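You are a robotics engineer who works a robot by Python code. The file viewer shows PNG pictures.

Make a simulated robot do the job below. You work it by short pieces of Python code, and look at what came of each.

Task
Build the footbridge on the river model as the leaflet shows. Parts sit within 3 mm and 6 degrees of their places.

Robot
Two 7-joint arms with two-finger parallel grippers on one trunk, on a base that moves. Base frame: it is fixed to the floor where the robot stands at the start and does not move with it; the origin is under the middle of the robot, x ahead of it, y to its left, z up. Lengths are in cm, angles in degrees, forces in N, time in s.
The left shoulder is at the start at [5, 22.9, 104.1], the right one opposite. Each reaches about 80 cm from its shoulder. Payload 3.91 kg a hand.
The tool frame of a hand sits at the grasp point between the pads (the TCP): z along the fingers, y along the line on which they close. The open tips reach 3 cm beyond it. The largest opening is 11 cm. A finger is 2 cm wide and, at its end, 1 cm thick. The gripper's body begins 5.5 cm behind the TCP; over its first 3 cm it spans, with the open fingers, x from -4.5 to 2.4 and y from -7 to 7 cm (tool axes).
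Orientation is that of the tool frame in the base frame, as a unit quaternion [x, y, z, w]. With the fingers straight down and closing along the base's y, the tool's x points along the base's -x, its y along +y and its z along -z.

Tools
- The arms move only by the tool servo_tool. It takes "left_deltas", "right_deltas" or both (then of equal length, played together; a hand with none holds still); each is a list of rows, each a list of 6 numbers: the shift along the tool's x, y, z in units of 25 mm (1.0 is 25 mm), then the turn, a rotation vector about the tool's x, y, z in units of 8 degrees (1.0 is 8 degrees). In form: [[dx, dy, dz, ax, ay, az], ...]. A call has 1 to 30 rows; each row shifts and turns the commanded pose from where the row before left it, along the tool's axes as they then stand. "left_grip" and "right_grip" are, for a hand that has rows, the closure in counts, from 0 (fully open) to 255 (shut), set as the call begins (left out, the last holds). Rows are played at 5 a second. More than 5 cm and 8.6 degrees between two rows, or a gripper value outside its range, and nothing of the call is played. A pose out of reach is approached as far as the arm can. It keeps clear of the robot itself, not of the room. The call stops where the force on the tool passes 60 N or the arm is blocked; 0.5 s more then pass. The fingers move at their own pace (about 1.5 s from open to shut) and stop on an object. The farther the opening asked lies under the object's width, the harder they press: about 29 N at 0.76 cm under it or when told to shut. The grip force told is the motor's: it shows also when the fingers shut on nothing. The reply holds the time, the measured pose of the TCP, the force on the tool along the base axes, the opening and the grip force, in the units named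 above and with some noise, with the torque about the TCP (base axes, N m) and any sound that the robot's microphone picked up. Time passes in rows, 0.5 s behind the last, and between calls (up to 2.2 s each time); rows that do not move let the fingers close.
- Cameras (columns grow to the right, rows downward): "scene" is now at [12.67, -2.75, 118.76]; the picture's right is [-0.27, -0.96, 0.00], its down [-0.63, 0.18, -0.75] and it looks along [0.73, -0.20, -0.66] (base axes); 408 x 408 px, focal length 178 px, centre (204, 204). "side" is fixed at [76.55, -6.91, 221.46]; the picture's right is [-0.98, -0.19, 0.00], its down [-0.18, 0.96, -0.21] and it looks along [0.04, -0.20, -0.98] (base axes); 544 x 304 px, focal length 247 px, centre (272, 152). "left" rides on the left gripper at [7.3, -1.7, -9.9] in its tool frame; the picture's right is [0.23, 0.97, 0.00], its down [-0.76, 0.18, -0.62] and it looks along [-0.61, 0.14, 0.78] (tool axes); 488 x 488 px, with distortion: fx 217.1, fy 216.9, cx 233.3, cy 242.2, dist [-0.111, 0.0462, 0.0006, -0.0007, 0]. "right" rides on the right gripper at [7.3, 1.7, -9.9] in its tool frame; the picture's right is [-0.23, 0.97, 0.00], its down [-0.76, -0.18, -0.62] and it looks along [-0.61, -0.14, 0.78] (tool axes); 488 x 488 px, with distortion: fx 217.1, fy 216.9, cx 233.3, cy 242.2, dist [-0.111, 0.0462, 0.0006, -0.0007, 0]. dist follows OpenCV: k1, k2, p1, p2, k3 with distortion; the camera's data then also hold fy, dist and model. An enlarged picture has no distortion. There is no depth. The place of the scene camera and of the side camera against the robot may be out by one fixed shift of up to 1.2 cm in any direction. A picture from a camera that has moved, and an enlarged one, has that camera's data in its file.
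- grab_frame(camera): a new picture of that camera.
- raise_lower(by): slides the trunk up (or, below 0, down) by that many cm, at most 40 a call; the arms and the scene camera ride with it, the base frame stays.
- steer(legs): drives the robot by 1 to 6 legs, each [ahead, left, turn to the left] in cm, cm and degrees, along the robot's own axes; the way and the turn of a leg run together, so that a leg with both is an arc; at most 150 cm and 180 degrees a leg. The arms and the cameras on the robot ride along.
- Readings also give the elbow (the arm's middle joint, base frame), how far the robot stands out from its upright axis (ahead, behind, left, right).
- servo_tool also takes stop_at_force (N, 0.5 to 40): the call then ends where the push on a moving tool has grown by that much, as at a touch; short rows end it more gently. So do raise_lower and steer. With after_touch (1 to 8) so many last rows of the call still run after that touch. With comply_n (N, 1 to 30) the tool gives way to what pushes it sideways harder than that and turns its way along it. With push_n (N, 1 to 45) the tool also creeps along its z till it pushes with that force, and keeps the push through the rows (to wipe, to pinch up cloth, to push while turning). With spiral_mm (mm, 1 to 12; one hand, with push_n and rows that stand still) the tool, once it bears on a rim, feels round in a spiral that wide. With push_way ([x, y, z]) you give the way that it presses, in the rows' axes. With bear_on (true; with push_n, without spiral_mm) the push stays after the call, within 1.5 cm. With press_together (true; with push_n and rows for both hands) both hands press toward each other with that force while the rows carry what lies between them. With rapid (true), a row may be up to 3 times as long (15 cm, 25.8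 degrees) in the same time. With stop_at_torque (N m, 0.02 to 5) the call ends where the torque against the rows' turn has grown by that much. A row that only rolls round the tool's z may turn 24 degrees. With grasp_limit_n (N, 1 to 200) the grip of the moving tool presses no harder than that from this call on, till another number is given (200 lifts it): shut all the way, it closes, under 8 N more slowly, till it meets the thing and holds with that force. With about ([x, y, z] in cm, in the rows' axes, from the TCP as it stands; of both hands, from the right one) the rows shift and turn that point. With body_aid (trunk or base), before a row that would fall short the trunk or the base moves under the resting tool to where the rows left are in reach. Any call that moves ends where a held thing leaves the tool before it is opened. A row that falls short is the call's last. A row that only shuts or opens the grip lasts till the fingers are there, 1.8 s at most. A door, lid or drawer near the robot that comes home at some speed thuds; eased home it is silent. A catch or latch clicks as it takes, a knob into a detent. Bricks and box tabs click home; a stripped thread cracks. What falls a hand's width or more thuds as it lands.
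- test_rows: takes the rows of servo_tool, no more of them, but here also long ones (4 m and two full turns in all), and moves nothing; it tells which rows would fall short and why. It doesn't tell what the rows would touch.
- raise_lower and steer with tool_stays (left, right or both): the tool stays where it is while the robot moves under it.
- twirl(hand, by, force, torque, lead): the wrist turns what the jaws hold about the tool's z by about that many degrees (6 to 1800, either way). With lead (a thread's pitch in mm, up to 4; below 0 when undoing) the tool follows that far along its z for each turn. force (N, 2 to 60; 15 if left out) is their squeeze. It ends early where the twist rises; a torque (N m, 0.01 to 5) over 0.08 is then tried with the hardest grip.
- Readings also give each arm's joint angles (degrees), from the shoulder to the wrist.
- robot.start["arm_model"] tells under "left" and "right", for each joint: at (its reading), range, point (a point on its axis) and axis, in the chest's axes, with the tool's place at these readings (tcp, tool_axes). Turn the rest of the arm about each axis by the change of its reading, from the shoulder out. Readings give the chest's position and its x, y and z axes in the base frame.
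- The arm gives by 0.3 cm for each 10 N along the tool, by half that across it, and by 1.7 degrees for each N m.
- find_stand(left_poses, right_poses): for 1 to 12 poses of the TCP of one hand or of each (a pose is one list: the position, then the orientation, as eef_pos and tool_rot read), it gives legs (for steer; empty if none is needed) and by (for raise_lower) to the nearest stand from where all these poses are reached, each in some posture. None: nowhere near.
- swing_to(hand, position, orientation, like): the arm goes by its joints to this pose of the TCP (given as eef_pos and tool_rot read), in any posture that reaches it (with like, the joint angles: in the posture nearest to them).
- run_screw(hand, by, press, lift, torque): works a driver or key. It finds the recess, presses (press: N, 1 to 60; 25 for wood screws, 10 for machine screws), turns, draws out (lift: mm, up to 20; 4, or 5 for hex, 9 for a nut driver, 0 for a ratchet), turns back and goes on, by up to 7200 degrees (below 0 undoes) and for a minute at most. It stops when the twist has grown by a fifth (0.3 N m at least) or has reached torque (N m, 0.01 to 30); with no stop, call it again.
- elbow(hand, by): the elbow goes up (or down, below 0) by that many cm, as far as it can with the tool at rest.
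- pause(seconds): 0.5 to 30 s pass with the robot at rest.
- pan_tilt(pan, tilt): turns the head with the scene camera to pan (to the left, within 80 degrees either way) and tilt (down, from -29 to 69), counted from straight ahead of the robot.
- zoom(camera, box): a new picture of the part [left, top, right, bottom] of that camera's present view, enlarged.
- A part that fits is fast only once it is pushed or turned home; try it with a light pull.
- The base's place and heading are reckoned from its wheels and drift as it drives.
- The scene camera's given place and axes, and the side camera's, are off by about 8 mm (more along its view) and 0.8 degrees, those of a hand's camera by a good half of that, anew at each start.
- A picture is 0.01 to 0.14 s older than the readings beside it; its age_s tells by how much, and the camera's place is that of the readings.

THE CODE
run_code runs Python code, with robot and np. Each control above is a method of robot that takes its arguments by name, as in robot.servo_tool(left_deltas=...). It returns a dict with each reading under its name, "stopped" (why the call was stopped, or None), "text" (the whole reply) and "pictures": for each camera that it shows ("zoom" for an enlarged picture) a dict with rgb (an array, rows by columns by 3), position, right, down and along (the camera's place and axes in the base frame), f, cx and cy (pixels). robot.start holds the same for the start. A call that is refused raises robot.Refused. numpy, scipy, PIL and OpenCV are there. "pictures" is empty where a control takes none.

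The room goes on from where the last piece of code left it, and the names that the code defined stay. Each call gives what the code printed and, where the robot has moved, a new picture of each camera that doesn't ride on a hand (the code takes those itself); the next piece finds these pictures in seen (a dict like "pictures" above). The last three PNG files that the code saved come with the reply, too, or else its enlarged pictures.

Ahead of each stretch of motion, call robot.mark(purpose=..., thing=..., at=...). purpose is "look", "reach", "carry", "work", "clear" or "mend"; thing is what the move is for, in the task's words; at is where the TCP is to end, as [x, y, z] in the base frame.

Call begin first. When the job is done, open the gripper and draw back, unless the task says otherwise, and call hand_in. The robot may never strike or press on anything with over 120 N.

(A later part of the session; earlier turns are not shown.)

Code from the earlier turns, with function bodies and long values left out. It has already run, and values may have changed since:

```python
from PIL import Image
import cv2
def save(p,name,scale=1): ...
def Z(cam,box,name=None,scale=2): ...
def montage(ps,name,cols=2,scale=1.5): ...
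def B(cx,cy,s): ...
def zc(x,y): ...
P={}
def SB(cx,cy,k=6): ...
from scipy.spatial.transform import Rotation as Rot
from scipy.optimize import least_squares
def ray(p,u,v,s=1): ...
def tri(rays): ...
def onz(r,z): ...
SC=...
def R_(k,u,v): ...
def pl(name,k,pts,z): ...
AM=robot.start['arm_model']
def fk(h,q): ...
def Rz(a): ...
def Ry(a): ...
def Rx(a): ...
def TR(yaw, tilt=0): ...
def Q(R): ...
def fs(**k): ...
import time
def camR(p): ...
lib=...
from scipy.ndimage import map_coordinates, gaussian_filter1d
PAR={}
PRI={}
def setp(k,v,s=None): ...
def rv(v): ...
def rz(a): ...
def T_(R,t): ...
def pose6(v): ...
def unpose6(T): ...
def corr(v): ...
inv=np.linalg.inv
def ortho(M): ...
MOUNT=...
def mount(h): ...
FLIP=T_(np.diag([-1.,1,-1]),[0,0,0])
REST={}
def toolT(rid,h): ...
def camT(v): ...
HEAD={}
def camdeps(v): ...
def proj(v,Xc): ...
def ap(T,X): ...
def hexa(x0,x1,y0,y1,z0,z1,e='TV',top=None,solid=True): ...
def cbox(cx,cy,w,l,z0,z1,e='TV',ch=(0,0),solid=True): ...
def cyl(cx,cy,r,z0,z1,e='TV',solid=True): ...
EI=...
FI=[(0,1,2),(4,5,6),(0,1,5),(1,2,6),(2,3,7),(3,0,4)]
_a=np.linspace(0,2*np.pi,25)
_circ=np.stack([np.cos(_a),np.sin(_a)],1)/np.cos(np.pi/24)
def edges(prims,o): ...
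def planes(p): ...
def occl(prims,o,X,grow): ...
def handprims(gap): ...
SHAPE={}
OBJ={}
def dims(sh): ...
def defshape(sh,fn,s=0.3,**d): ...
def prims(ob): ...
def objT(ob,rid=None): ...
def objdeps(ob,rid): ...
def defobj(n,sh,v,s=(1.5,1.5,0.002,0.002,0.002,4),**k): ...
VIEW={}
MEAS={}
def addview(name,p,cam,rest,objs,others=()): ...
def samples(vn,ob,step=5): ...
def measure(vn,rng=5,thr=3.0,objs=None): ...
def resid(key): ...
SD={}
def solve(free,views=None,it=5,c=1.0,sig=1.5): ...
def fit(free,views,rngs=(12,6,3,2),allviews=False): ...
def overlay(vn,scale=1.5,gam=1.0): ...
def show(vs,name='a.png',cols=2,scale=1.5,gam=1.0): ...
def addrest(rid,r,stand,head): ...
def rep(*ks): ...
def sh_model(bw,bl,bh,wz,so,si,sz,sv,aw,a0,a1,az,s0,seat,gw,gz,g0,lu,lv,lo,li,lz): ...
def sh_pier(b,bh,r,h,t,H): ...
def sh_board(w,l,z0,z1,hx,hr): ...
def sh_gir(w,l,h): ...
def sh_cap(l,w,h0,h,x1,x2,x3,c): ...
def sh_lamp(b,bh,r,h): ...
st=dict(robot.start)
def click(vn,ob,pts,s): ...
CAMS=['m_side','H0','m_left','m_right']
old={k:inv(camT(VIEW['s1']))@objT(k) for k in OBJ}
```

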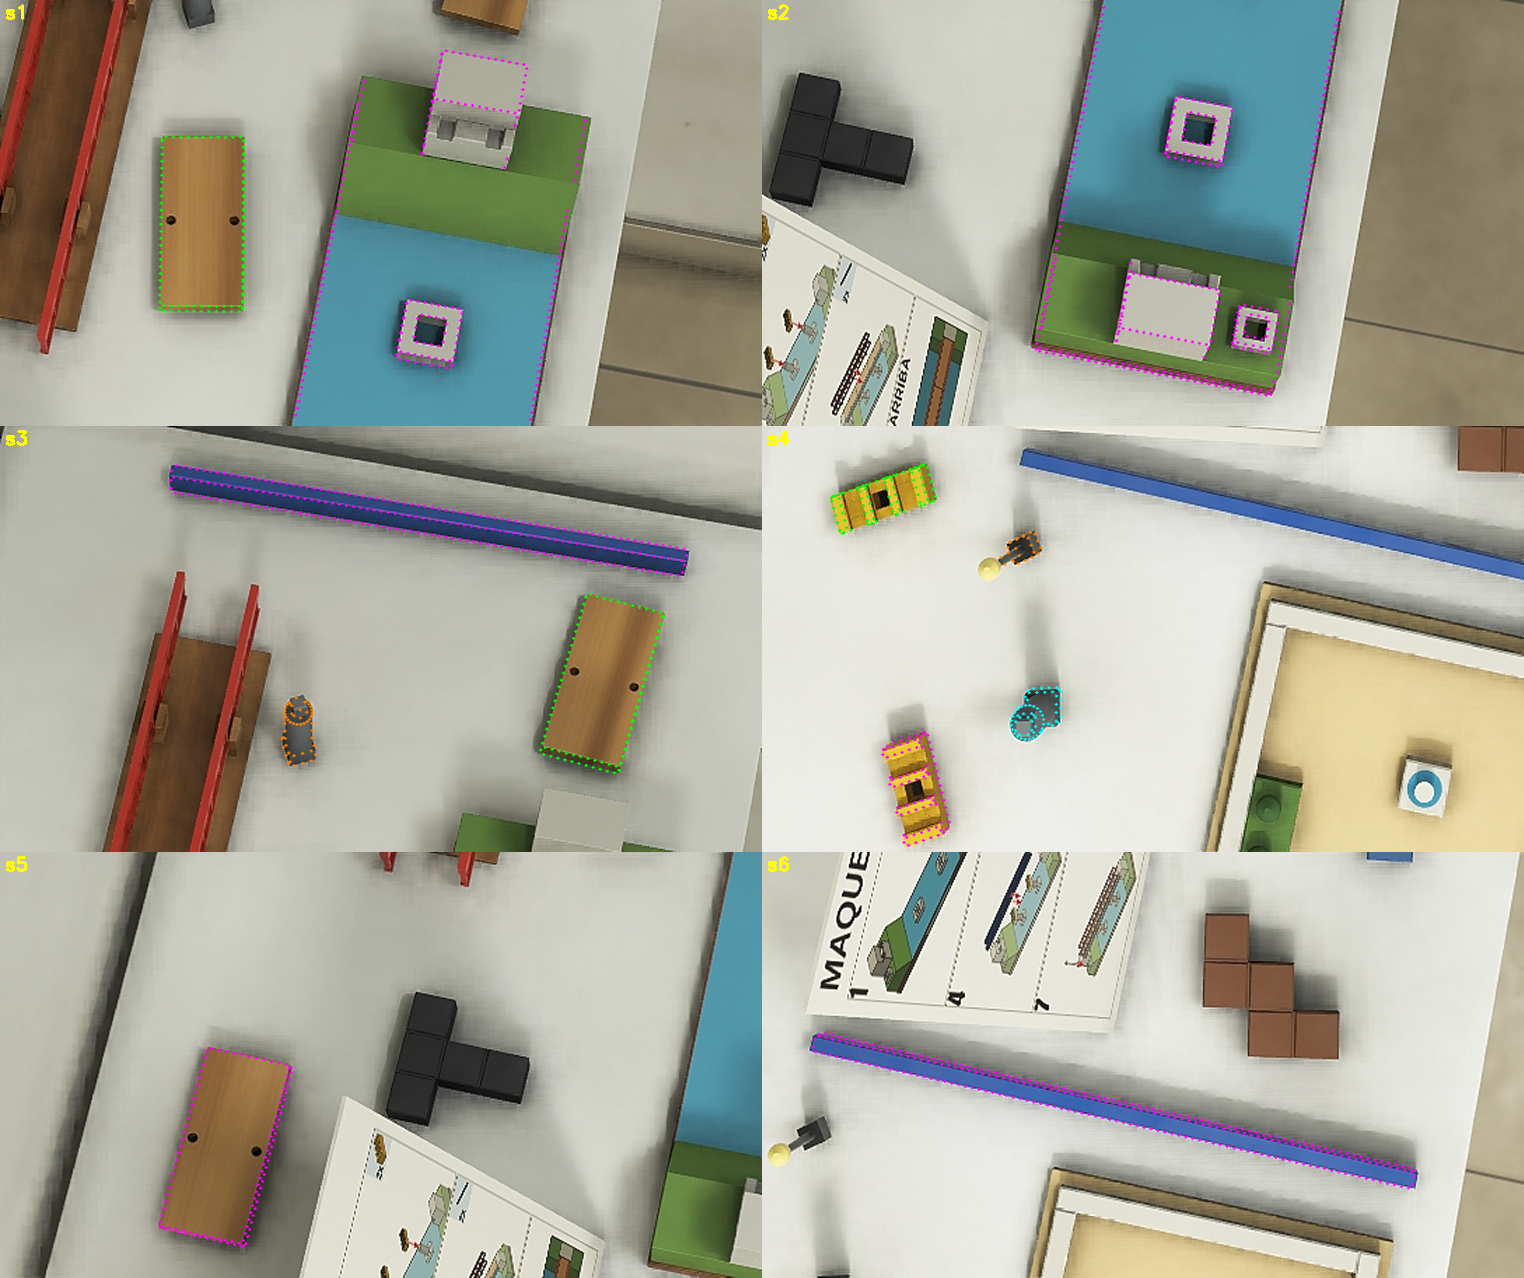

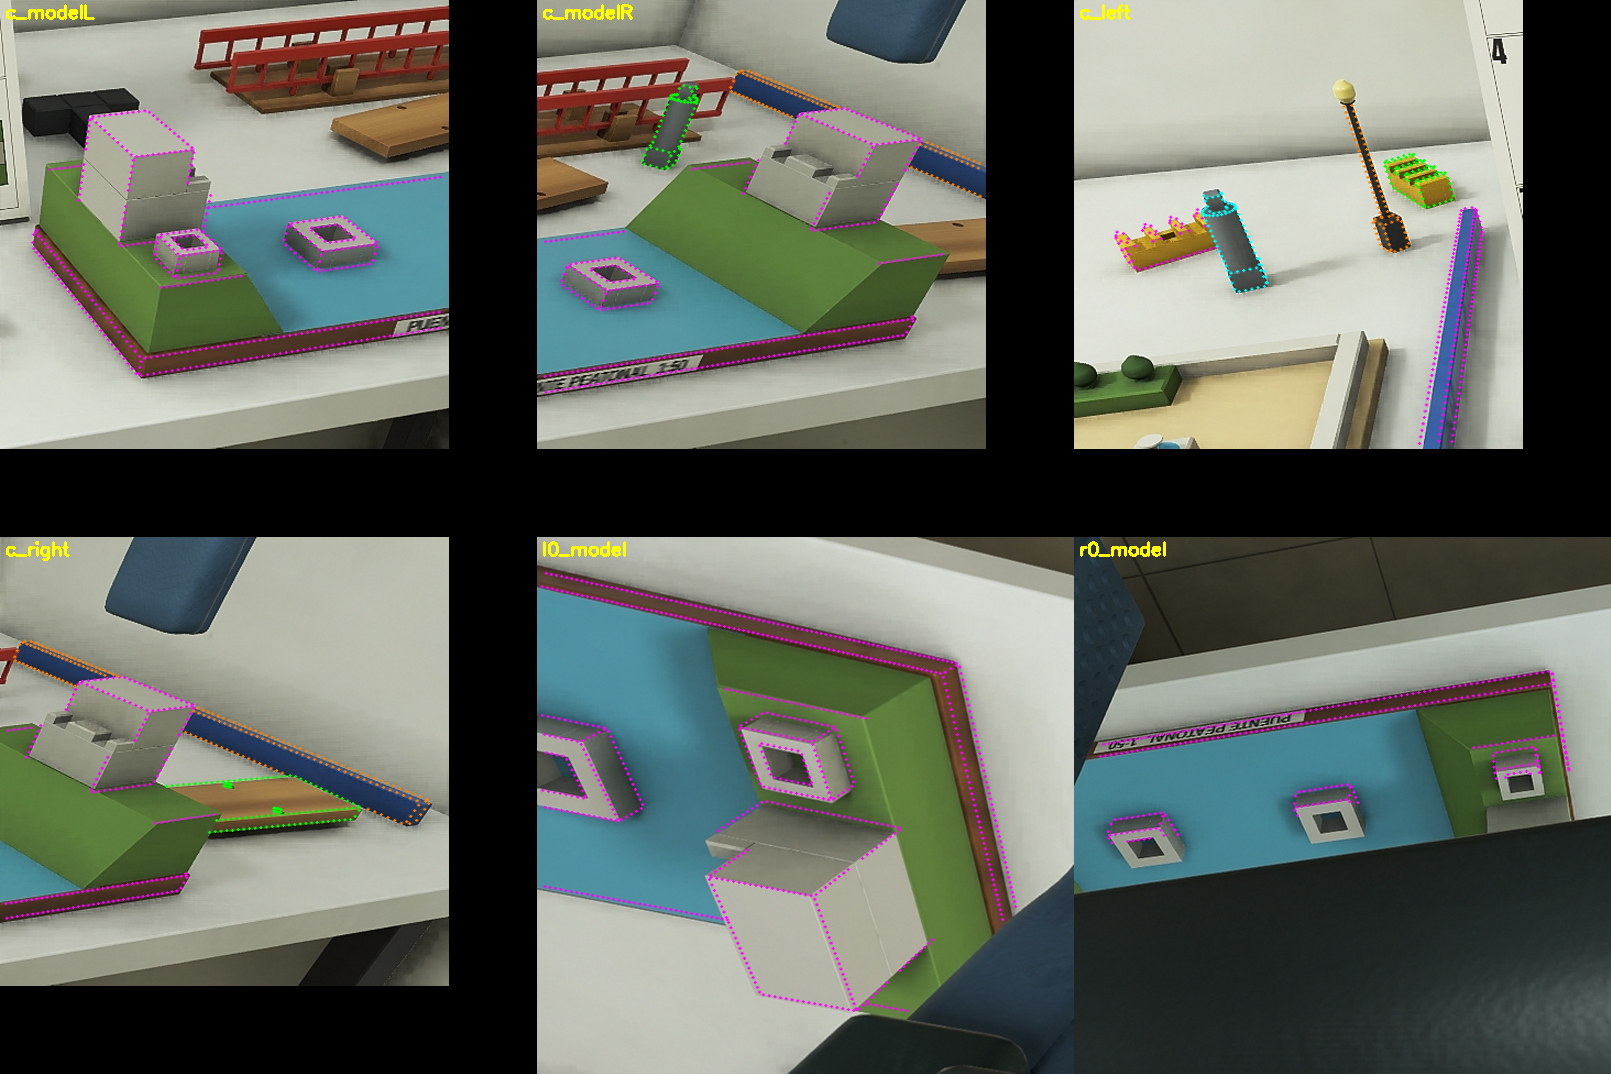

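```python
t0=time.time()
DIMS=['d_'+s for s in SHAPE]
print(fit(CAMS+['zt']+list(OBJ)+DIMS,list(VIEW),rngs=(4,3,2,2)),time.time()-t0)
rep(*CAMS,'zt',*OBJ,*DIMS)
def vray(vn,u,v,s=1):
    V=VIEW[vn];C=camT(V);d=C[:3,:3]@np.array([(u/s-V['cx'])/V['f'],(v/s-V['cy'])/V['f'],1]);return C[:3,3],d/np.linalg.norm(d)
a,_=tri([vray('s3',454,284,2.5),vray('c_rail',1186,468,3)]);b,_=tri([vray('s3',323,261,2.5),vray('c_rail',1063,418,3)])
c,_=tri([vray('s1',75,603,2.5),vray('c_rail',116,578,3)]);print(a,b,c)
def onplane(r,p,n): o,d=r;return o+d*((p-o)@n)/(d@n)
n=np.cross(a-c,[0,0,1]);n/=np.linalg.norm(n);n*=np.sign(n[0])
for nm,uv,off in [('top',(118,581),-.3),('topbarbot',(112,612),-.3),('botbartop',(99,672),-.3),('bot',(96,684),-.3),('pin1',(268,689),0),('pin2',(633,647),0),('pin3',(976,609),0),('rend',(1153,568),-.3),('post',(190,635),0),('post',(270,625),0),('post',(349,615),0),('post',(500,597),0),('post',(577,590),0),('post',(652,582),0)]:
    print(nm,onplane(vray('c_rail',*uv,3),c+n*off,n)-[0,0,PAR['zt'][0]])
print(onz(vray('c_rail',27,517,3),b[2]))
print('rack',[onz(vray('c_rail',*uv,3),PAR['zt'][0]) for uv in [(190,740),(1098,635),(52,640)]])
print('leaflet',tri([vray('s6',80,288,2.5),(camT(VIEW['c_left'])[:3,3],camT(VIEW['c_left'])[:3,:3]@camR(P['c0']).T@R_('c0',371,274)[1])]),tri([vray('s5',615,436,2.5),(camT(VIEW['c_left'])[:3,3],camT(VIEW['c_left'])[:3,:3]@camR(P['c0']).T@R_('c0',678,260)[1])]))
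for k,u,v in [('s3',300,2),('s3',1358,186),('s3',700,47),('s1',1182,0),('s2',1008,758),('s6',1225,758),('s5',282,0),('s6',625,322),('s5',1080,692)]:
    print(k,onz(vray(k,u,v,2.5),PAR['zt'][0]))
show(['c_modelL','c_modelR','c_left','c_rail','l0_model','r0_model'],'b.png',3,1.2)
```

```text
(4807, 0.188) 2.903475761413574
m_side [-0.092  0.431 -0.193 -0.01  -0.165  0.298] sd [0.288 0.279 0.302 0.095 0.11  0.182]
H0 [-0.047  0.311  0.024  0.167 -0.146  0.132] sd [0.133 0.14  0.125 0.031 0.139 0.12 ]
m_left [ 0.084 -0.154 -0.416  0.897 -0.281  0.316] sd [0.091 0.066 0.124 0.075 0.075 0.184]
m_right [-0.396 -0.025  0.503  0.105 -0.219 -0.147] sd [0.092 0.067 0.125 0.096 0.164 0.18 ]
zt [79.993] sd [0.18]
model [ 70.722 -58.914   0.      0.      0.     -1.004] sd [0.187 0.194 0.002 0.002 0.002 0.184]
pierL [98.022 24.695  0.     0.     0.    13.308] sd [0.238 0.231 0.002 0.002 0.002 1.606]
pierR [ 91.622 -88.974   0.      0.      0.     26.717] sd [0.287 0.298 0.002 0.002 0.002 1.681]
cap1 [104.761  30.775   0.      0.      0.    118.362] sd [0.265 0.257 0.002 0.002 0.002 0.67 ]
cap2 [110.955  14.043   0.      0.      0.     29.147] sd [0.249 0.255 0.002 0.002 0.002 0.526]
lamp [101.254  15.298   0.      0.      0.     34.958] sd [0.231 0.229 0.002 0.002 0.002 2.009]
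girL [82.626 10.453  0.     0.     0.    88.27 ] sd [0.19  0.176 0.002 0.002 0.002 0.186]
girR [  85.356 -109.414    0.       0.       0.      89.646] sd [0.336 0.338 0.002 0.002 0.002 0.206]
boardM [ 88.117 -71.923   0.      0.      0.      9.949] sd [0.241 0.255 0.002 0.002 0.002 0.293]
boardR [ 70.06  -98.024   0.      0.      0.     -6.009] sd [0.29  0.289 0.002 0.002 0.002 0.295]
boardF [110.131 -38.021   0.      0.      0.     -2.188] sd [0.228 0.259 0.002 0.002 0.002 0.319]
d_model bw=16.660(0.048) bl=47.796(0.134) bh=1.678(0.011) wz=1.300(0.300) so=4.018(0.020) si=2.066(0.029) sz=2.923(0.015) sv=7.021(0.024) aw=5.974(0.024) a0=20.087(0.059) a1=23.814(0.068) az=11.231(0.035) s0=18.653(0.057) seat=8.300(0.300) gw=16.546(0.053) gz=6.010(0.023) g0=15.000(0.300) lu=-5.923(0.025) lv=21.186(0.063) lo=2.598(0.016) li=1.457(0.026) lz=7.191(0.030)
d_pier b=1.989(0.035) bh=1.411(0.051) r=0.999(0.013) h=5.591(0.030) t=1.013(0.040) H=6.720(0.048)
d_board w=6.000(0.027) l=13.276(0.052) z0=0.727(0.024) z1=1.604(0.019) hx=2.303(0.111) hr=0.315(0.076)
d_gir w=0.891(0.013) l=39.987(0.128) h=1.769(0.016)
d_cap l=5.963(0.045) w=2.382(0.035) h0=1.500(0.300) h=1.909(0.029) x1=0.606(0.026) x2=1.219(0.047) x3=2.182(0.047) c=0.091(0.042)
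d_lamp b=1.386(0.039) bh=2.374(0.060) r=0.239(0.018) h=10.400(0.001)
[ 96.7934 -99.0364  84.6918] [102.3533 -99.1012  84.6782] [ 97.3434 -59.7261  84.7559]
top [ 97.0451 -59.6024   4.7816]
topbarbot [ 97.0448 -59.6234   3.8396]
botbartop [ 97.0449 -59.6156   1.986 ]
bot [ 97.0451 -59.5998   1.6111]
pin1 [ 97.2545 -66.0762   0.6853]
pin2 [ 97.0669 -79.4851   0.7075]
pin3 [ 96.8813 -92.7576   0.6785]
rend [ 96.4919 -99.1443   1.5433]
post [ 97.3008 -62.7706   2.7234]
post [ 97.2616 -65.5688   2.7648]
post [ 97.2226 -68.3598   2.81  ]
post [ 97.1466 -73.7884   2.8616]
post [ 97.1069 -76.6254   2.8168]
post [ 97.068  -79.4058   2.8117]
[103.2964 -59.9624  84.6782]
rack [array([ 95.7401, -62.5447,  79.9927]), array([ 95.2262, -96.5566,  79.9927]), array([104.6414, -62.662 ,  79.9927])]
leaflet (array([ 98.5556,   5.4661, 106.5696]), [0.0, 0.0]) (array([ 97.9695, -36.5254, 106.5289]), [0.06, 0.06])
s3 [ 106.676  -114.5327   79.9927]
s3 [  60.0978 -113.8203   79.9927]
s3 [  89.133  -115.457    79.9927]
s1 [ 57.5403 -96.4638  79.9927]
s2 [ 58.6239 -33.5186  79.9927]
s6 [59.5308 16.5846 79.9927]
s5 [120.1104 -58.9766  79.9927]
s6 [83.6535  5.7367 79.9927]
s5 [ 82.8952 -36.5203  79.9927]
at 0 s; pictures: b.png
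```

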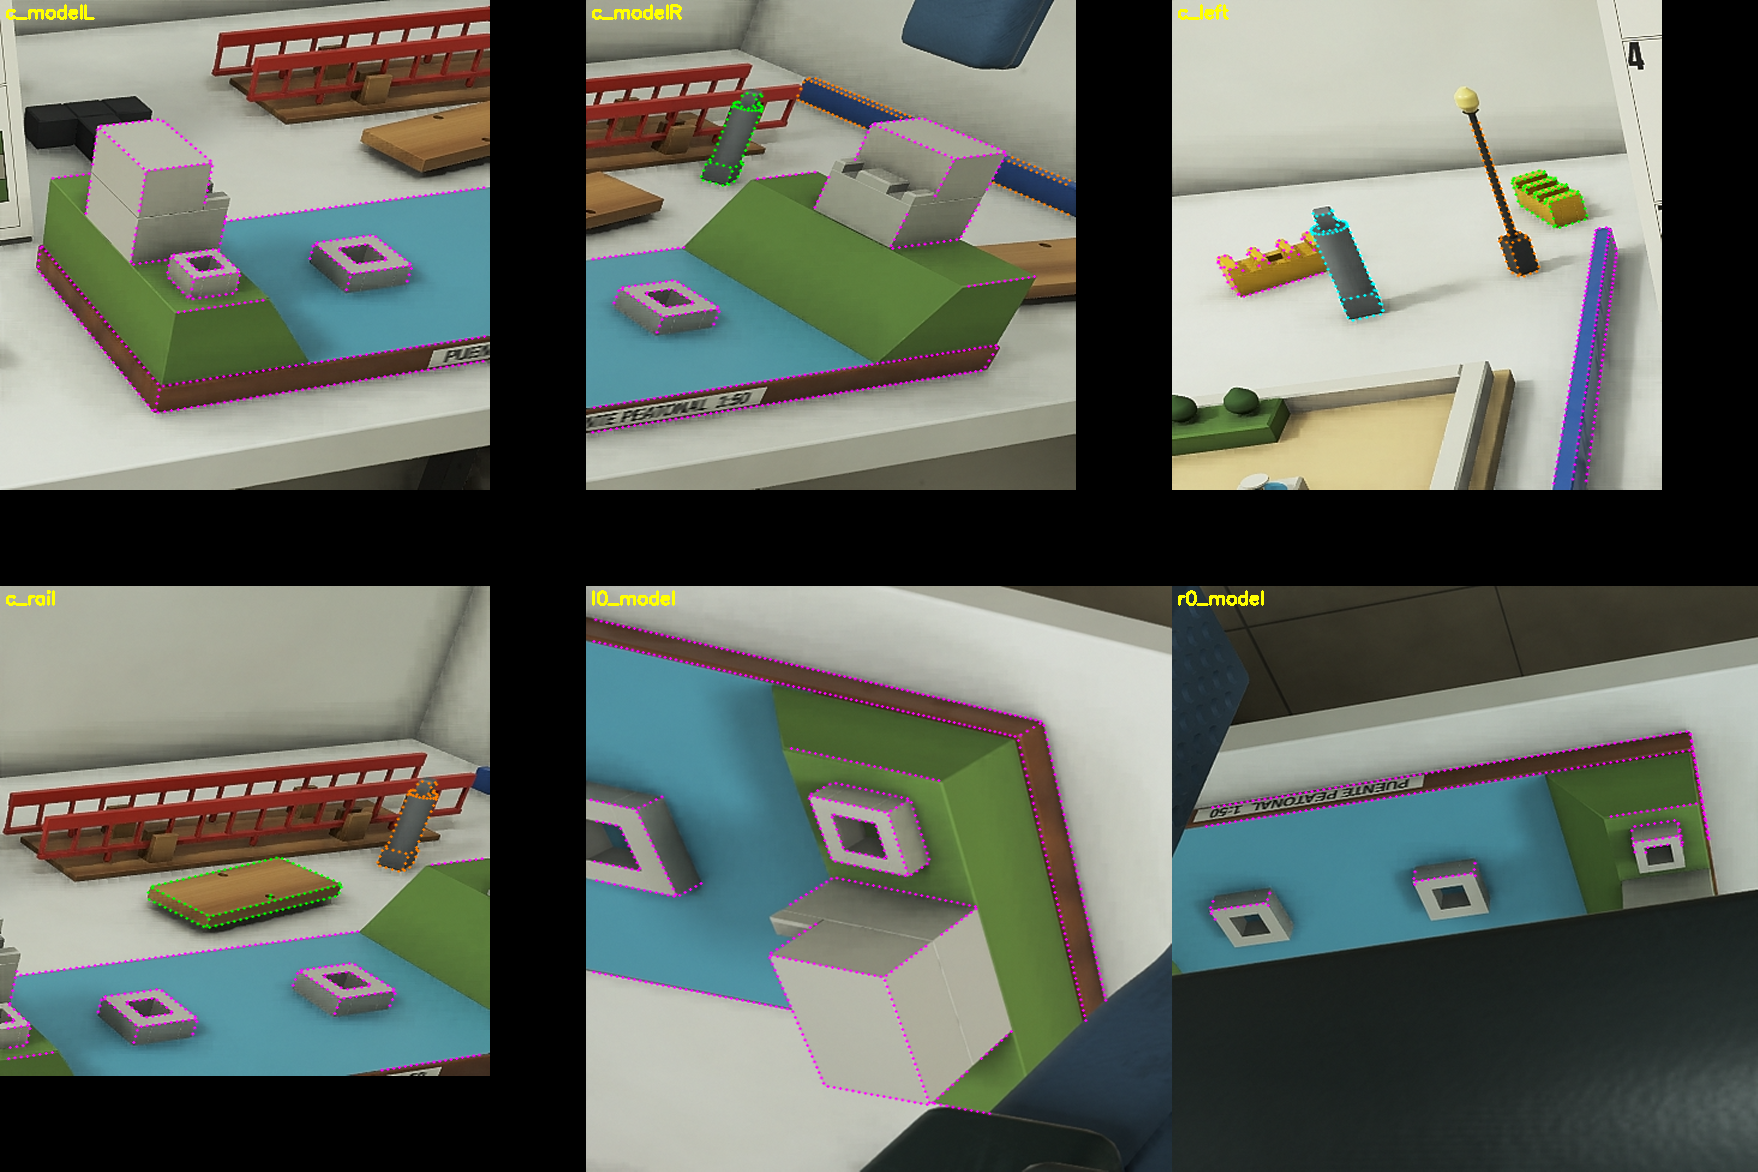

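```python
lib2=r'''
def setdim(sh,s=None,**k):
    for n,v in k.items():
        i=SHAPE[sh]['names'].index(n);PAR['d_'+sh][i]=v;PRI['d_'+sh][0][i]=v
        if s:PRI['d_'+sh][1][i]=s
def handprims(gap):
    g=gap/2;L=[]
    for s in(-1,1):
        for (z0,z1,th) in[(0.9,3.0,1.0),(-5.6,0.9,1.4)]:
            ys=sorted([s*g,s*(g+th)]);L.append(hexa(-1,1,ys[0],ys[1],z0,z1,''))
    L+=[hexa(-2.2,2.2,-5.4,5.4,-12,-5.8,''),cyl(0,0,4.6,-24,-11,''),hexa(-6,0,-1.8,1.8,-11,-7.5,'')]
    return L
def upd(r,quiet=False):
    G['n']+=1;rid='r%d'%G['n'];addrest(rid,r,G['stand'],G['head']);G['rest']=rid;G['r']=r
    if not quiet:
        print(rid,'t',r['t'],'stopped',r['stopped'],'chest',r['chest position'],{k:v for k,v in r.items() if k not in robot.start and k!='pictures'})
        for h in('left','right'):
            T=cur(h);v=unpose6(T@FLIP)
            print(' ',h,np.round(v,2),'read',r[h+'_eef_pos'],'F',r[h+'_ft_force'],'gap',r[h+'_finger_gap'],r[h+'_gripper_force'],'elb',r[h+'_elbow'],'q',r[h+'_joint angles'])
    return r
def cur(h): return pose6(PAR[G['stand']])@REST[G['rest']][h]
def W(p,yaw,tilt=0): return T_(TR(yaw,tilt),p)
def cnt(gap): return int(np.clip(round(255*(1-gap/11)),0,255))
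def dense(Ts,rad=4):
    # polyline with rounded corners; returns list of poses
    def mix(A,B,s):
        return T_(A[:3,:3]@Rot.from_rotvec(Rot.from_matrix(A[:3,:3].T@B[:3,:3]).as_rotvec()*s).as_matrix(),A[:3,3]*(1-s)+B[:3,3]*s)
    out=[Ts[0]];last=Ts[0]
    for i in range(1,len(Ts)):
        if i<len(Ts)-1:
            l0=np.linalg.norm(Ts[i][:3,3]-Ts[i-1][:3,3])+1e-6;l1=np.linalg.norm(Ts[i+1][:3,3]-Ts[i][:3,3])+1e-6
            A=mix(Ts[i],Ts[i-1],min(0.4,rad/l0));Bq=mix(Ts[i],Ts[i+1],min(0.4,rad/l1))
            out+=[mix(last,A,s) for s in np.linspace(0,1,41)[1:]]
            out+=[mix(mix(A,Ts[i],s),mix(Ts[i],Bq,s),s) for s in np.linspace(0,1,21)[1:]];last=Bq
        else: out+=[mix(last,Ts[i],s) for s in np.linspace(0,1,41)[1:]]
    return out,mix
def plan(paths,v=3.2,w=7.6,rad=4,nmin=1):
    D={}
    for h,Ts in paths.items():
        d,mix=dense([cur(h)]+list(Ts),rad)
        c=np.r_[0,np.cumsum([max(np.linalg.norm(b[:3,3]-a[:3,3])/v,np.degrees(Rot.from_matrix(a[:3,:3].T@b[:3,:3]).magnitude())/w,1e-9) for a,b in zip(d[:-1],d[1:])])]
        D[h]=(d,c)
    L=max(c[-1] for d,c in D.values());n=nmin
    def prof(n): i=np.arange(n);return np.minimum(1,np.minimum(i+1,n-i)/2.6)
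    while prof(n).sum()<L:n+=1
    s=np.cumsum(prof(n));s/=s[-1];rows={};poses={}
    for h,(d,c) in D.items():
        ps=[d[0]]
        for x in s*c[-1]:
            j=min(len(c)-2,max(0,np.searchsorted(c,x)-1));ps.append(mix(d[j],d[j+1],(x-c[j])/(c[j+1]-c[j])))
        R=[]
        for a,b in zip(ps[:-1],ps[1:]):
            M=inv(a)@b;R.append([float(x) for x in np.r_[M[:3,3]/2.5,Rot.from_matrix(M[:3,:3]).as_rotvec(degrees=True)/8]])
        rows[h+'_deltas']=R;poses[h]=ps
    return rows,poses
def test(**paths):
    rows,_=plan(paths);print(len(list(rows.values())[0]),robot.test_rows(**{k:v[:30] for k,v in rows.items()})['text'])
def go(left=None,right=None,v=3.2,w=7.6,rad=4,nmin=1,still=0,quiet=False,check=True,**kw):
    paths={h:p for h,p in(('left',left),('right',right)) if p is not None}
    rows,ps=plan(paths,v,w,rad,nmin)
    for k in rows:rows[k]=rows[k]+[[0]*6]*still
    n=len(list(rows.values())[0])
    for i in range(0,n,30):
        part={k:x[i:i+30] for k,x in rows.items()}
        if check:
            t=robot.test_rows(**part)['text']
            if 'every row is in reach' not in t: raise RuntimeError(t)
        r=upd(robot.servo_tool(**part,**kw),quiet)
        if r['stopped']:break
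    for h in paths:
        E=cur(h)@inv(paths[h][-1]);G['aim'][h]=paths[h][-1]
        print('  miss',h,np.round(cur(h)[:3,3]-paths[h][-1][:3,3],2),np.round(Rot.from_matrix(E[:3,:3]).as_rotvec(degrees=True),2))
    return r
def grip(h,c,**kw): return upd(robot.servo_tool(**{h+'_deltas':[[0]*6],h+'_grip':c},**kw))
def mark(p,t,at): robot.mark(purpose=p,thing=t,at=[round(float(x),1) for x in (at[:3,3] if np.ndim(at)==2 else at)])
def odoT(r):
    p=robot.grab_frame(camera='right')['pictures']['right'];t,R,_,_=fk('right',r['right_joint angles'])
    M=camR(p)@MOUNT['right'][:3,:3].T@ortho(R).T
    return T_(rz(unpose6(T_(M,[0,0,0]))[5]),r['chest position'])
def newhead():
    G['hn']+=1;k='H%d'%G['hn'];p=robot.grab_frame(camera='scene')['pictures']['scene']
    HEAD[k]=pose6(PAR[G['stand']])@inv(G['odo'])@T_(camR(p),p['position']);setp(k,PAR['H0'],[.5,.5,.5,.6,.6,.6]);G['head']=k
def newstand(r):
    drift=pose6(PAR[G['stand']])@inv(G['odo']);G['odo']=odoT(r);G['sn']+=1;k='S%d'%G['sn']
    v=unpose6(drift@G['odo']);v[3:5]=0;setp(k,v,[1.5,1.5,.2,.05,.05,1.5]);G['stand']=k;newhead();return upd(r)
def drive(*goals):
    v=PAR[G['stand']];c=np.array([v[0],v[1],v[5]]);legs=[]
    for g in goals:
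        d=(rz(-c[2])@[g[0]-c[0],g[1]-c[1],0])[:2];legs.append([round(float(d[0]),1),round(float(d[1]),1),round(float(g[2]-c[2]),1)]);c=np.array(g,float)
    print('legs',legs);return newstand(robot.steer(legs=legs))
KC={'left':(217.1,216.9,233.3,242.2,488,488),'right':(217.1,216.9,233.3,242.2,488,488),'scene':(178,178,204,204,408,408),'side':(247,247,272,152,544,304)}
def look(cam,X,objs,others=(),margin=1.25,name=None):
    v=dict(cam=cam,rest=G['rest'],T0=VIEW['s1']['T0']);Xc=ap(inv(camT(v)),np.atleast_2d(X));fx,fy,cx,cy,w,h=KC[cam]
    if (Xc[:,2]<1).any():print('behind',cam);return None
    n=Xc[:,:2]/Xc[:,2:]
    if cam in('left','right'): r2=(n**2).sum(1)[:,None];n=n*(1-0.111*r2+0.0462*r2**2)
    u=n*[fx,fy]+[cx,cy];lo=np.clip(u.min(0),0,[w,h]);hi=np.clip(u.max(0),0,[w,h])
    if (hi-lo).min()<=0 and len(u)>1:print('out of view',cam);return None
    k=min(1,max(((hi-lo)/[w,h]).max()*margin,1/6));sz=np.array([w,h])*k;c=np.clip((lo+hi)/2,sz/2,np.array([w,h])-sz/2)
    p=Z(cam,[float(x) for x in np.r_[c-sz/2,c+sz/2]]);name=name or '%s_%s%d'%(G['rest'],cam[:2],len(VIEW));addview(name,p,cam,G['rest'],objs,others);return name
def bb(ob,lo=None,hi=None):
    if lo is None:
        E=edges(prims(ob),np.array([50,0,50])).reshape(-1,3);lo=E.min(0);hi=E.max(0)
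    return ap(objT(ob,G['rest']),np.array([[x,y,z] for x in(lo[0],hi[0]) for y in(lo[1],hi[1]) for z in(lo[2],hi[2])]))
def ekeys(views): return list({'e_%s_%s'%(VIEW[v]['rest'],h) for v in views for h in [VIEW[v]['cam']]+[OBJ[o].get('held') for o in VIEW[v]['objs']] if h in('left','right')})
def allfree(): return CAMS+['zt']+list(OBJ)+['d_'+s for s in SHAPE]+list(HEAD)+['S%d'%i for i in range(1,G['sn']+1)]+ekeys(VIEW)
def frame(c,name=None,s=2):
    p=robot.grab_frame(camera=c)['pictures'][c]
    if name:save(p,name,s)
    return p
'''
open('lib2.py','w').write(lib2);exec(lib2)
G=dict(n=0,rest='r0',stand='S0',head='H0',sn=0,hn=0,aim={},odo=pose6(PAR['S0']))
setdim('model',wz=1.72,bh=1.62,seat=8.55);setdim('cap',h0=1.3)
print(fit(allfree(),list(VIEW),rngs=(2,2)));rep('d_model','model','zt')
mark('reach','pier',[77.7,-15.1,123.5])
r=newstand(robot.raise_lower(by=10))
r=drive((45,20,0));print(r['text'])
```

```text
(5188, 0.178)
d_model bw=16.658(0.046) bl=47.797(0.129) bh=1.683(0.011) wz=1.661(0.017) so=4.006(0.017) si=2.064(0.024) sz=2.924(0.014) sv=7.011(0.022) aw=5.972(0.024) a0=20.083(0.057) a1=23.810(0.066) az=11.229(0.034) s0=18.642(0.055) seat=8.552(0.300) gw=16.550(0.052) gz=6.011(0.023) g0=15.000(0.300) lu=-5.930(0.024) lv=21.189(0.061) lo=2.598(0.016) li=1.457(0.025) lz=7.196(0.029)
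model [ 70.727 -58.939   0.      0.      0.     -0.995] sd [0.18  0.185 0.002 0.002 0.002 0.181]
zt [80.033] sd [0.177]
r1 t 1.8 stopped None chest [0.08, 0.05, 114.04] {}
  left [ 46.29  -1.88 125.33  -0.03   0.01   0.05] read [46.15, -2.12, 125.38] F [0.5, -0.1, -0.2] gap 10.99 0.1 elb [30.82, 20.39, 131.25] q [122.6, -1.4, -82.0, 50.5, -67.3, 115.0, -120.7]
  right [ 32.85 -35.12 123.43  -0.05   0.04   0.1 ] read [32.71, -35.23, 123.48] F [-0.9, 0.5, 0.2] gap 11.01 0.1 elb [7.54, -48.06, 132.16] q [-3.1, 123.6, 34.6, 101.9, -48.7, 107.8, -149.8]
legs [[45.0, 19.9, -0.1]]
r2 t 4.9 stopped None chest [44.26, 19.94, 114.04] {}
  left [ 90.48  17.76 125.43  -0.05   0.01  -0.2 ] read [90.46, 17.62, 125.43] F [-0.4, -0.7, -0.9] gap 10.99 0.1 elb [75.21, 40.03, 130.86] q [122.7, -1.5, -82.0, 50.2, -67.3, 115.1, -120.8]
  right [ 76.85 -15.39 123.48  -0.02   0.05  -0.25] read [76.93, -15.55, 123.58] F [1.1, -0.1, -0.6] gap 11.01 0.0 elb [51.5, -28.32, 132.21] q [-3.1, 123.7, 34.6, 101.8, -48.6, 107.8, -149.8]
t: 4.9
left_eef_pos: [90.46, 17.62, 125.43]
left_tool_rot: [0.003, 1.0, -0.001, 0.0]
left_ft_force: [-0.4, -0.7, -0.9]
left_wrist_torque: [0.01, -0.01, 0.02]
left_finger_gap: 10.99
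left_gripper_force: 0.1
left_joint angles: [122.7, -1.5, -82.0, 50.2, -67.3, 115.1, -120.8]
left_elbow: [75.21, 40.03, 130.86]
right_eef_pos: [76.93, -15.55, 123.58]
right_tool_rot: [0.003, 1.0, -0.001, 0.0]
right_ft_force: [1.1, -0.1, -0.6]
right_wrist_torque: [0.01, 0.01, 0.0]
right_finger_gap: 11.01
right_gripper_force: 0.0
right_joint angles: [-3.1, 123.7, 34.6, 101.8, -48.6, 107.8, -149.8]
right_elbow: [51.5, -28.32, 132.21]
trunk travel left (down, up): [-36.1, 14.2]
robot x, y, heading: [44.15, 19.67, 0.0]
stands out: [50.9, 29.5, 29.5, 55.4]
chest position: [44.26, 19.94, 114.04]
chest axes: [[1.0, -0.0052, 0.0001], [0.0052, 1.0, -0.0002], [-0.0001, 0.0002, 1.0]]
head pan, tilt: [-15.8, 41.0]
at 5 s; pictures: scene, side
```

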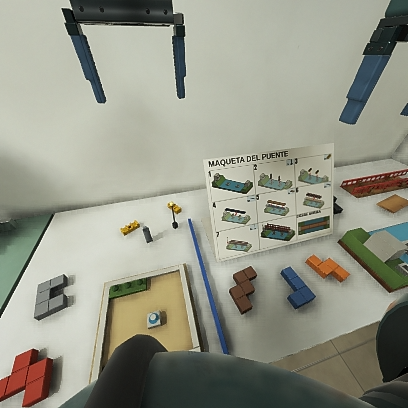

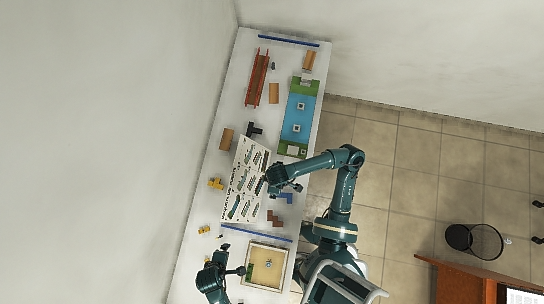

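```python
vs=[look('left',np.r_[bb('pierL'),bb('cap1')],['pierL','cap1']),look('left',np.r_[bb('lamp'),bb('cap2')],['lamp','cap2','girL']),
 look('right',bb('model',(-8,4,0),(8,24,11)),['model']),look('right',bb('girL'),['girL']),
 look('scene',np.r_[bb('pierL'),bb('cap1'),bb('cap2')],['pierL','cap1','cap2','lamp','girL']),look('scene',bb('boardM'),['boardM'])]
vs=[v for v in vs if v];show(vs,'a.png',3,1.1)
```

```text
at 5 s; pictures: a.png
```

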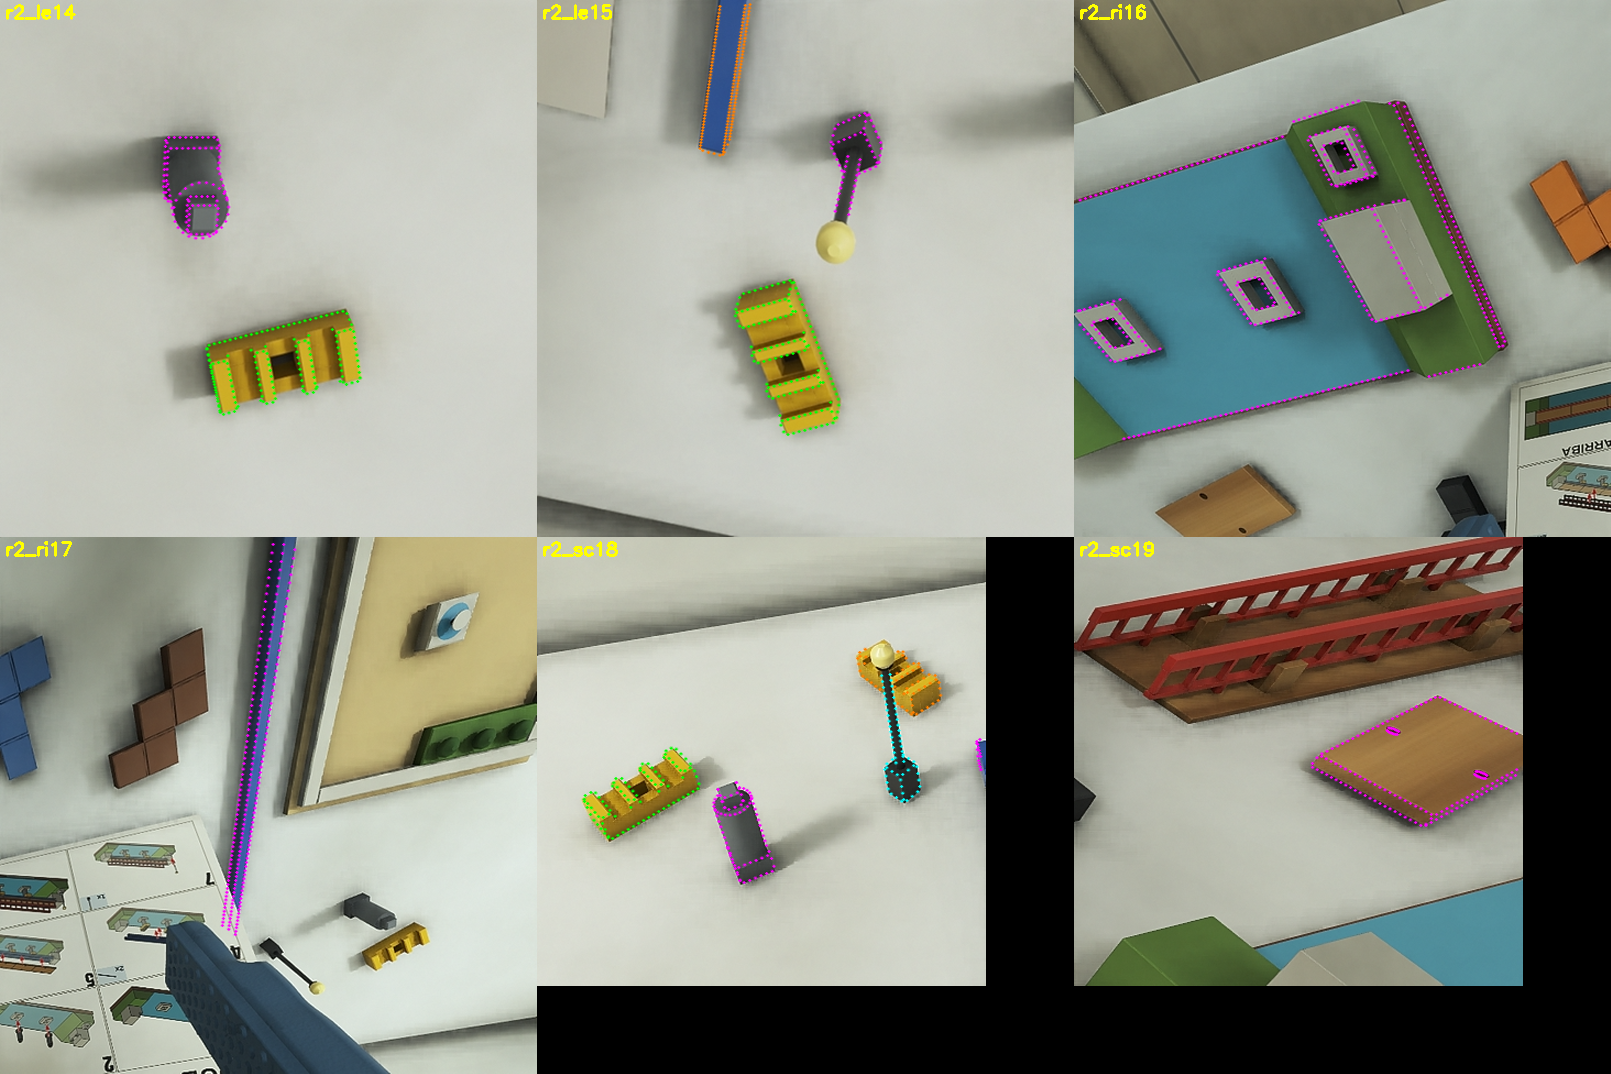

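```python
def sh_leaf(a): return [hexa(83.1,83.6,-36.7,5.7,0,26.6,'',(98.1,98.6,-36.7,5.7))]
defshape('leaf',sh_leaf,a=(0,.001));defobj('leaf','leaf',np.zeros(6),0.002)
VIEW['r2_ri17']['others']=['leaf'];VIEW['r2_ri17']['objs']+=['pierL','cap1','lamp'];VIEW['r2_ri16']['objs']+=['boardM']
print(fit([G['stand'],G['head'],'m_right','m_left'],vs,rngs=(8,4)))
print(fit(allfree(),vs,rngs=(4,2,2),allviews=True));rep(*CAMS,G['stand'],'zt','pierL','cap1','d_pier','d_cap')
def simik(h,poses,q0=None,S=None):
    q=np.array(REST[G['rest']]['q'][h] if q0 is None else q0,float);S=pose6(PAR[G['stand']]) if S is None else S;lim=np.array(AM[h]['range']);out=[]
    for Tw in poses:
        T=inv(S)@Tw
        for _ in range(30):
            t,R,Jp,Ja=fk(h,q);e=np.r_[(T[:3,3]-t)/30,Rot.from_matrix(T[:3,:3]@R.T).as_rotvec()]
            if np.linalg.norm(e)<1e-3:break
            J=np.r_[np.cross(Ja,t-Jp).T/30,Ja.T];dq=np.degrees(J.T@np.linalg.solve(J@J.T+1e-3*np.eye(6),e));q=np.clip(q+dq*min(1,8/np.abs(dq).max()),lim[:,0],lim[:,1])
        out.append((q.copy(),ap(S,Jp[3]),np.linalg.norm(e)))
    return out
def sim(**paths):
    rows,ps=plan(paths)
    for h in ps:
        o=simik(h,ps[h])
        for i in sorted(set(np.linspace(0,len(o)-1,5).astype(int))):print(h,i,np.round(ps[h][i][:3,3],1),'q',np.round(o[i][0]),'elb',np.round(o[i][1]),'err %.3f'%o[i][2])
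    test(**paths)
pl_=PAR['pierL']
pR=[W([90,19,103],9),W([pl_[0],pl_[1],91.5],pl_[5])];pL=[W([98,47,99],28)]
sim(left=pL,right=pR)
```

```text
(1908, 0.292)
(7069, 0.179)
m_side [-0.003  0.544  0.045  0.03  -0.176  0.315] sd [0.262 0.242 0.255 0.083 0.1   0.161]
H0 [-0.048  0.246  0.1    0.151 -0.122  0.139] sd [0.116 0.122 0.11  0.027 0.123 0.106]
m_left [ 0.078 -0.129 -0.404  0.878 -0.285  0.362] sd [0.084 0.062 0.109 0.077 0.083 0.17 ]
m_right [-0.389 -0.051  0.476  0.083 -0.207 -0.223] sd [0.086 0.064 0.11  0.071 0.087 0.166]
S2 [ 44.235  19.833 114.107   0.008   0.005  -0.275] sd [0.142 0.146 0.088 0.044 0.046 0.084]
zt [80.047] sd [0.16]
pierL [97.936 24.574  0.     0.     0.    13.292] sd [0.217 0.21  0.002 0.002 0.002 0.765]
cap1 [104.67   30.643   0.      0.      0.    118.369] sd [0.242 0.232 0.002 0.002 0.002 0.29 ]
d_pier b=1.982(0.019) bh=1.389(0.040) r=0.994(0.008) h=5.572(0.026) t=1.003(0.021) H=6.703(0.038)
d_cap l=5.969(0.022) w=2.375(0.017) h0=1.301(0.300) h=1.882(0.020) x1=0.596(0.010) x2=1.163(0.020) x3=2.226(0.021) c=0.023(0.020)
left 0 [ 90.5  17.6 125.5] q [ 123.   -2.  -82.   50.  -67.  115. -121.] elb [ 75.  40. 131.] err 0.000
left 5 [ 92.2  24.3 119.5] q [ 116.   13.  -85.   69.  -69.  109. -113.] elb [ 77.  48. 128.] err 0.000
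left 10 [ 94.2  32.3 112.2] q [ 110.   28.  -89.   80.  -74.  103. -111.] elb [ 76.  55. 124.] err 0.000
left 15 [ 96.3  40.3 105. ] q [ 104.   39.  -93.   84.  -80.   97. -112.] elb [ 74.  60. 120.] err 0.000
left 20 [98. 47. 99.] q [  98.   45.  -96.   81.  -84.   91. -116.] elb [ 73.  63. 117.] err 0.000
right 0 [ 76.8 -15.5 123.5] q [  -3.  124.   35.  102.  -49.  108. -150.] elb [ 52. -28. 132.] err 0.000
right 5 [ 80.8  -5.  117.2] q [ -17.  136.   40.  109.  -44.   88. -141.] elb [ 57. -24. 136.] err 0.000
right 10 [ 85.7   7.8 109.7] q [ -49.  147.   66.  104.  -57.   83. -124.] elb [ 70. -19. 131.] err 0.034
right 15 [ 91.1  19.7 101.4] q [ -66.  147.   75.   90.  -70.   80. -118.] elb [ 74. -18. 125.] err 0.572
right 20 [97.9 24.6 91.5] q [ -66.  147.   65.   79.  -71.   67. -126.] elb [ 74. -19. 124.] err 1.014
20 right hand would fall short: row 11, 12, 13, 14, 15, 16, 17, 18, 19, 20 (row 11: joint 1, 2 at its end (1 is at the shoulder); short by 1.9 cm and 1.0 degrees; another posture of the arm reaches the last pose; with body_aid the robot looks for a place from which the rows are in reach)
at 5 s; pictures: scene, side
```

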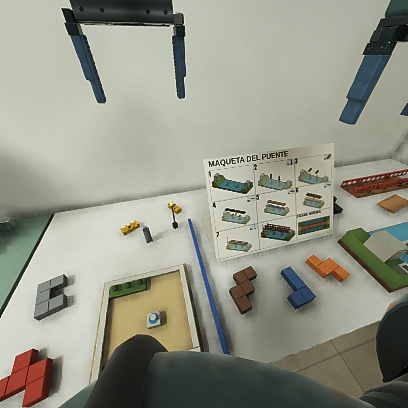

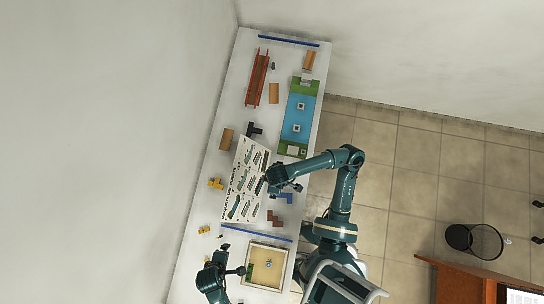

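```python
def ik(h,Tw,q0,S=None):
    S=pose6(PAR[G['stand']]) if S is None else S;T=inv(S)@Tw;lim=np.array(AM[h]['range']);q0=np.clip(np.array(q0,float),lim[:,0]+1.1,lim[:,1]-1.1)
    def f(q):
        t,R,_,_=fk(h,q);return np.r_[(t-T[:3,3]),Rot.from_matrix(T[:3,:3]@R.T).as_rotvec(degrees=True),(q-q0)*0.003]
    s=least_squares(f,q0,bounds=(lim[:,0]+1,lim[:,1]-1));return s.x,np.linalg.norm(s.fun[:6]),ap(S,fk(h,s.x)[2][3])
def jpath(h,q1,n=9):
    S=pose6(PAR[G['stand']]);q0=REST[G['rest']]['q'][h]
    for s in np.linspace(0,1,n):
        t,R,J,_=fk(h,q0+(q1-q0)*s);print('  ',np.round(ap(S,t)),'z',np.round(S[:3,:3]@R[:,2],1),'wr',np.round(ap(S,J[5])),'elb',np.round(ap(S,J[3])))
for tgt in (W([pl_[0],pl_[1],93],pl_[5]),W([88,20,103],10)):
  for like in ([85,-5,80,50,-90,85,-140],[85,-5,80,50,90,-85,40],[85,-5,-80,50,-90,-85,40]):
    q,e,el=ik('right',tgt,like);print(np.round(q),round(e,2),np.round(el))
    if e<0.1:jpath('right',q)
```

```text
[  62.  -17.  -33.   54. -156.  113. -153.] 0.0 [ 76.   7. 102.]
   [ 77. -16. 124.] z [-0. -0. -1.] wr [ 77. -16. 143.] elb [ 52. -28. 132.]
   [ 78. -25. 120.] z [ 0.1  0.1 -1. ] wr [ 76. -28. 138.] elb [ 50. -33. 124.]
   [ 80. -32. 112.] z [ 0.2  0.3 -0.9] wr [ 77. -37. 130.] elb [ 51. -34. 114.]
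   [ 84. -32. 101.] z [ 0.2  0.4 -0.9] wr [ 81. -39. 119.] elb [ 54. -33. 106.]
   [ 89. -26.  92.] z [ 0.1  0.4 -0.9] wr [ 87. -35. 109.] elb [ 60. -28.  99.]
   [ 94. -16.  86.] z [-0.   0.5 -0.9] wr [ 95. -25. 103.] elb [ 66. -21.  95.]
   [98. -3. 85.] z [-0.1  0.4 -0.9] wr [101. -10. 102.] elb [ 72. -12.  95.]
   [99. 11. 87.] z [-0.2  0.2 -1. ] wr [102.   8. 106.] elb [75. -3. 97.]
   [98. 25. 93.] z [-0.  0. -1.] wr [ 98.  25. 112.] elb [ 76.   7. 102.]
[  62.  -17.  -33.   54.   24. -113.   27.] 0.0 [ 76.   7. 102.]
   [ 77. -16. 124.] z [-0. -0. -1.] wr [ 77. -16. 143.] elb [ 52. -28. 132.]
   [ 84. -17. 125.] z [ 0.4  0.6 -0.7] wr [ 76. -28. 138.] elb [ 50. -33. 124.]
   [ 91. -24. 129.] z [ 0.7  0.7 -0. ] wr [ 77. -37. 130.] elb [ 51. -34. 114.]
   [ 97. -34. 127.] z [0.9 0.3 0.4] wr [ 81. -39. 119.] elb [ 54. -33. 106.]
   [105. -39. 116.] z [ 0.9 -0.2  0.4] wr [ 87. -35. 109.] elb [ 60. -28.  99.]
   [112. -32. 101.] z [ 0.9 -0.4 -0.1] wr [ 95. -25. 103.] elb [ 66. -21.  95.]
   [115. -13.  91.] z [ 0.8 -0.2 -0.6] wr [101. -10. 102.] elb [ 72. -12.  95.]
   [110.   8.  88.] z [ 0.4  0.  -0.9] wr [102.   8. 106.] elb [75. -3. 97.]
   [98. 25. 93.] z [-0.  0. -1.] wr [ 98.  25. 112.] elb [ 76.   7. 102.]
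[  61.  -19.  -30.   54.   19. -114.   25.] 0.01 [ 75.   8. 102.]
   [ 77. -16. 124.] z [-0. -0. -1.] wr [ 77. -16. 143.] elb [ 52. -28. 132.]
   [ 84. -17. 126.] z [ 0.4  0.6 -0.7] wr [ 76. -28. 138.] elb [ 50. -33. 124.]
   [ 91. -24. 129.] z [ 0.7  0.7 -0. ] wr [ 77. -37. 130.] elb [ 51. -34. 114.]
   [ 97. -34. 127.] z [0.9 0.3 0.4] wr [ 80. -39. 119.] elb [ 54. -32. 105.]
   [104. -40. 116.] z [ 0.9 -0.2  0.4] wr [ 87. -35. 109.] elb [ 60. -28.  99.]
   [112. -33. 101.] z [ 0.9 -0.4 -0.1] wr [ 95. -25. 103.] elb [ 66. -21.  95.]
   [115. -14.  90.] z [ 0.8 -0.2 -0.6] wr [101. -10. 102.] elb [ 72. -12.  94.]
   [110.   8.  88.] z [ 0.4  0.  -0.9] wr [102.   7. 105.] elb [75. -2. 97.]
   [98. 25. 93.] z [ 0. -0. -1.] wr [ 98.  25. 112.] elb [ 75.   8. 102.]
[  81.    9.  -64.   90. -100.  114. -113.] 0.0 [ 80.  -6. 110.]
   [ 77. -16. 124.] z [-0. -0. -1.] wr [ 77. -16. 143.] elb [ 52. -28. 132.]
   [ 76. -22. 120.] z [ 0.   0.2 -1. ] wr [ 76. -25. 138.] elb [ 49. -32. 125.]
   [ 77. -25. 113.] z [ 0.   0.3 -0.9] wr [ 76. -31. 131.] elb [ 50. -34. 118.]
   [ 80. -23. 107.] z [ 0.   0.4 -0.9] wr [ 80. -32. 124.] elb [ 53. -34. 111.]
   [ 84. -18. 102.] z [-0.1  0.5 -0.9] wr [ 85. -27. 118.] elb [ 59. -31. 105.]
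   [ 88.  -9. 100.] z [-0.2  0.5 -0.9] wr [ 91. -18. 116.] elb [ 65. -27. 103.]
   [ 90.   1. 100.] z [-0.2  0.4 -0.9] wr [ 94.  -6. 117.] elb [ 72. -21. 103.]
   [ 90.  11. 101.] z [-0.2  0.2 -1. ] wr [ 93.   7. 120.] elb [ 77. -14. 106.]
   [ 88.  20. 103.] z [-0.  0. -1.] wr [ 88.  20. 122.] elb [ 80.  -6. 110.]
[  81.    9.  -64.   90.   80. -114.   67.] 0.0 [ 80.  -6. 110.]
   [ 77. -16. 124.] z [-0. -0. -1.] wr [ 77. -16. 143.] elb [ 52. -28. 132.]
   [ 82. -13. 125.] z [ 0.3  0.6 -0.7] wr [ 76. -25. 138.] elb [ 49. -32. 125.]
   [ 87. -15. 131.] z [ 0.6  0.8 -0. ] wr [ 76. -31. 131.] elb [ 50. -34. 118.]
   [ 94. -22. 132.] z [0.7 0.5 0.4] wr [ 80. -32. 124.] elb [ 53. -34. 111.]
   [102. -24. 127.] z [0.9 0.2 0.4] wr [ 85. -27. 118.] elb [ 59. -31. 105.]
   [110. -16. 117.] z [1.  0.1 0. ] wr [ 91. -18. 116.] elb [ 65. -27. 103.]
   [110.  -0. 108.] z [ 0.8  0.3 -0.5] wr [ 94.  -6. 117.] elb [ 72. -21. 103.]
   [100.  14. 104.] z [ 0.4  0.4 -0.8] wr [ 93.   7. 120.] elb [ 77. -14. 106.]
   [ 88.  20. 103.] z [-0.  0. -1.] wr [ 88.  20. 122.] elb [ 80.  -6. 110.]
[  81.    9.  -64.   90.   80. -114.   67.] 0.0 [ 80.  -6. 110.]
   [ 77. -16. 124.] z [-0. -0. -1.] wr [ 77. -16. 143.] elb [ 52. -28. 132.]
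   [ 82. -13. 125.] z [ 0.3  0.6 -0.7] wr [ 76. -25. 138.] elb [ 49. -32. 125.]
   [ 87. -15. 131.] z [ 0.6  0.8 -0. ] wr [ 76. -31. 131.] elb [ 50. -34. 118.]
   [ 94. -22. 132.] z [0.7 0.5 0.4] wr [ 80. -32. 124.] elb [ 53. -34. 111.]
   [102. -24. 127.] z [0.9 0.2 0.4] wr [ 85. -27. 118.] elb [ 59. -31. 105.]
   [110. -16. 117.] z [1.  0.1 0. ] wr [ 91. -18. 116.] elb [ 65. -27. 103.]
   [110.  -0. 108.] z [ 0.8  0.3 -0.5] wr [ 94.  -6. 117.] elb [ 72. -21. 103.]
   [100.  14. 104.] z [ 0.4  0.4 -0.8] wr [ 93.   7. 120.] elb [ 77. -14. 106.]
   [ 88.  20. 103.] z [ 0.  0. -1.] wr [ 88.  20. 122.] elb [ 80.  -6. 110.]
at 5 s; pictures: none, as the robot has not moved
```

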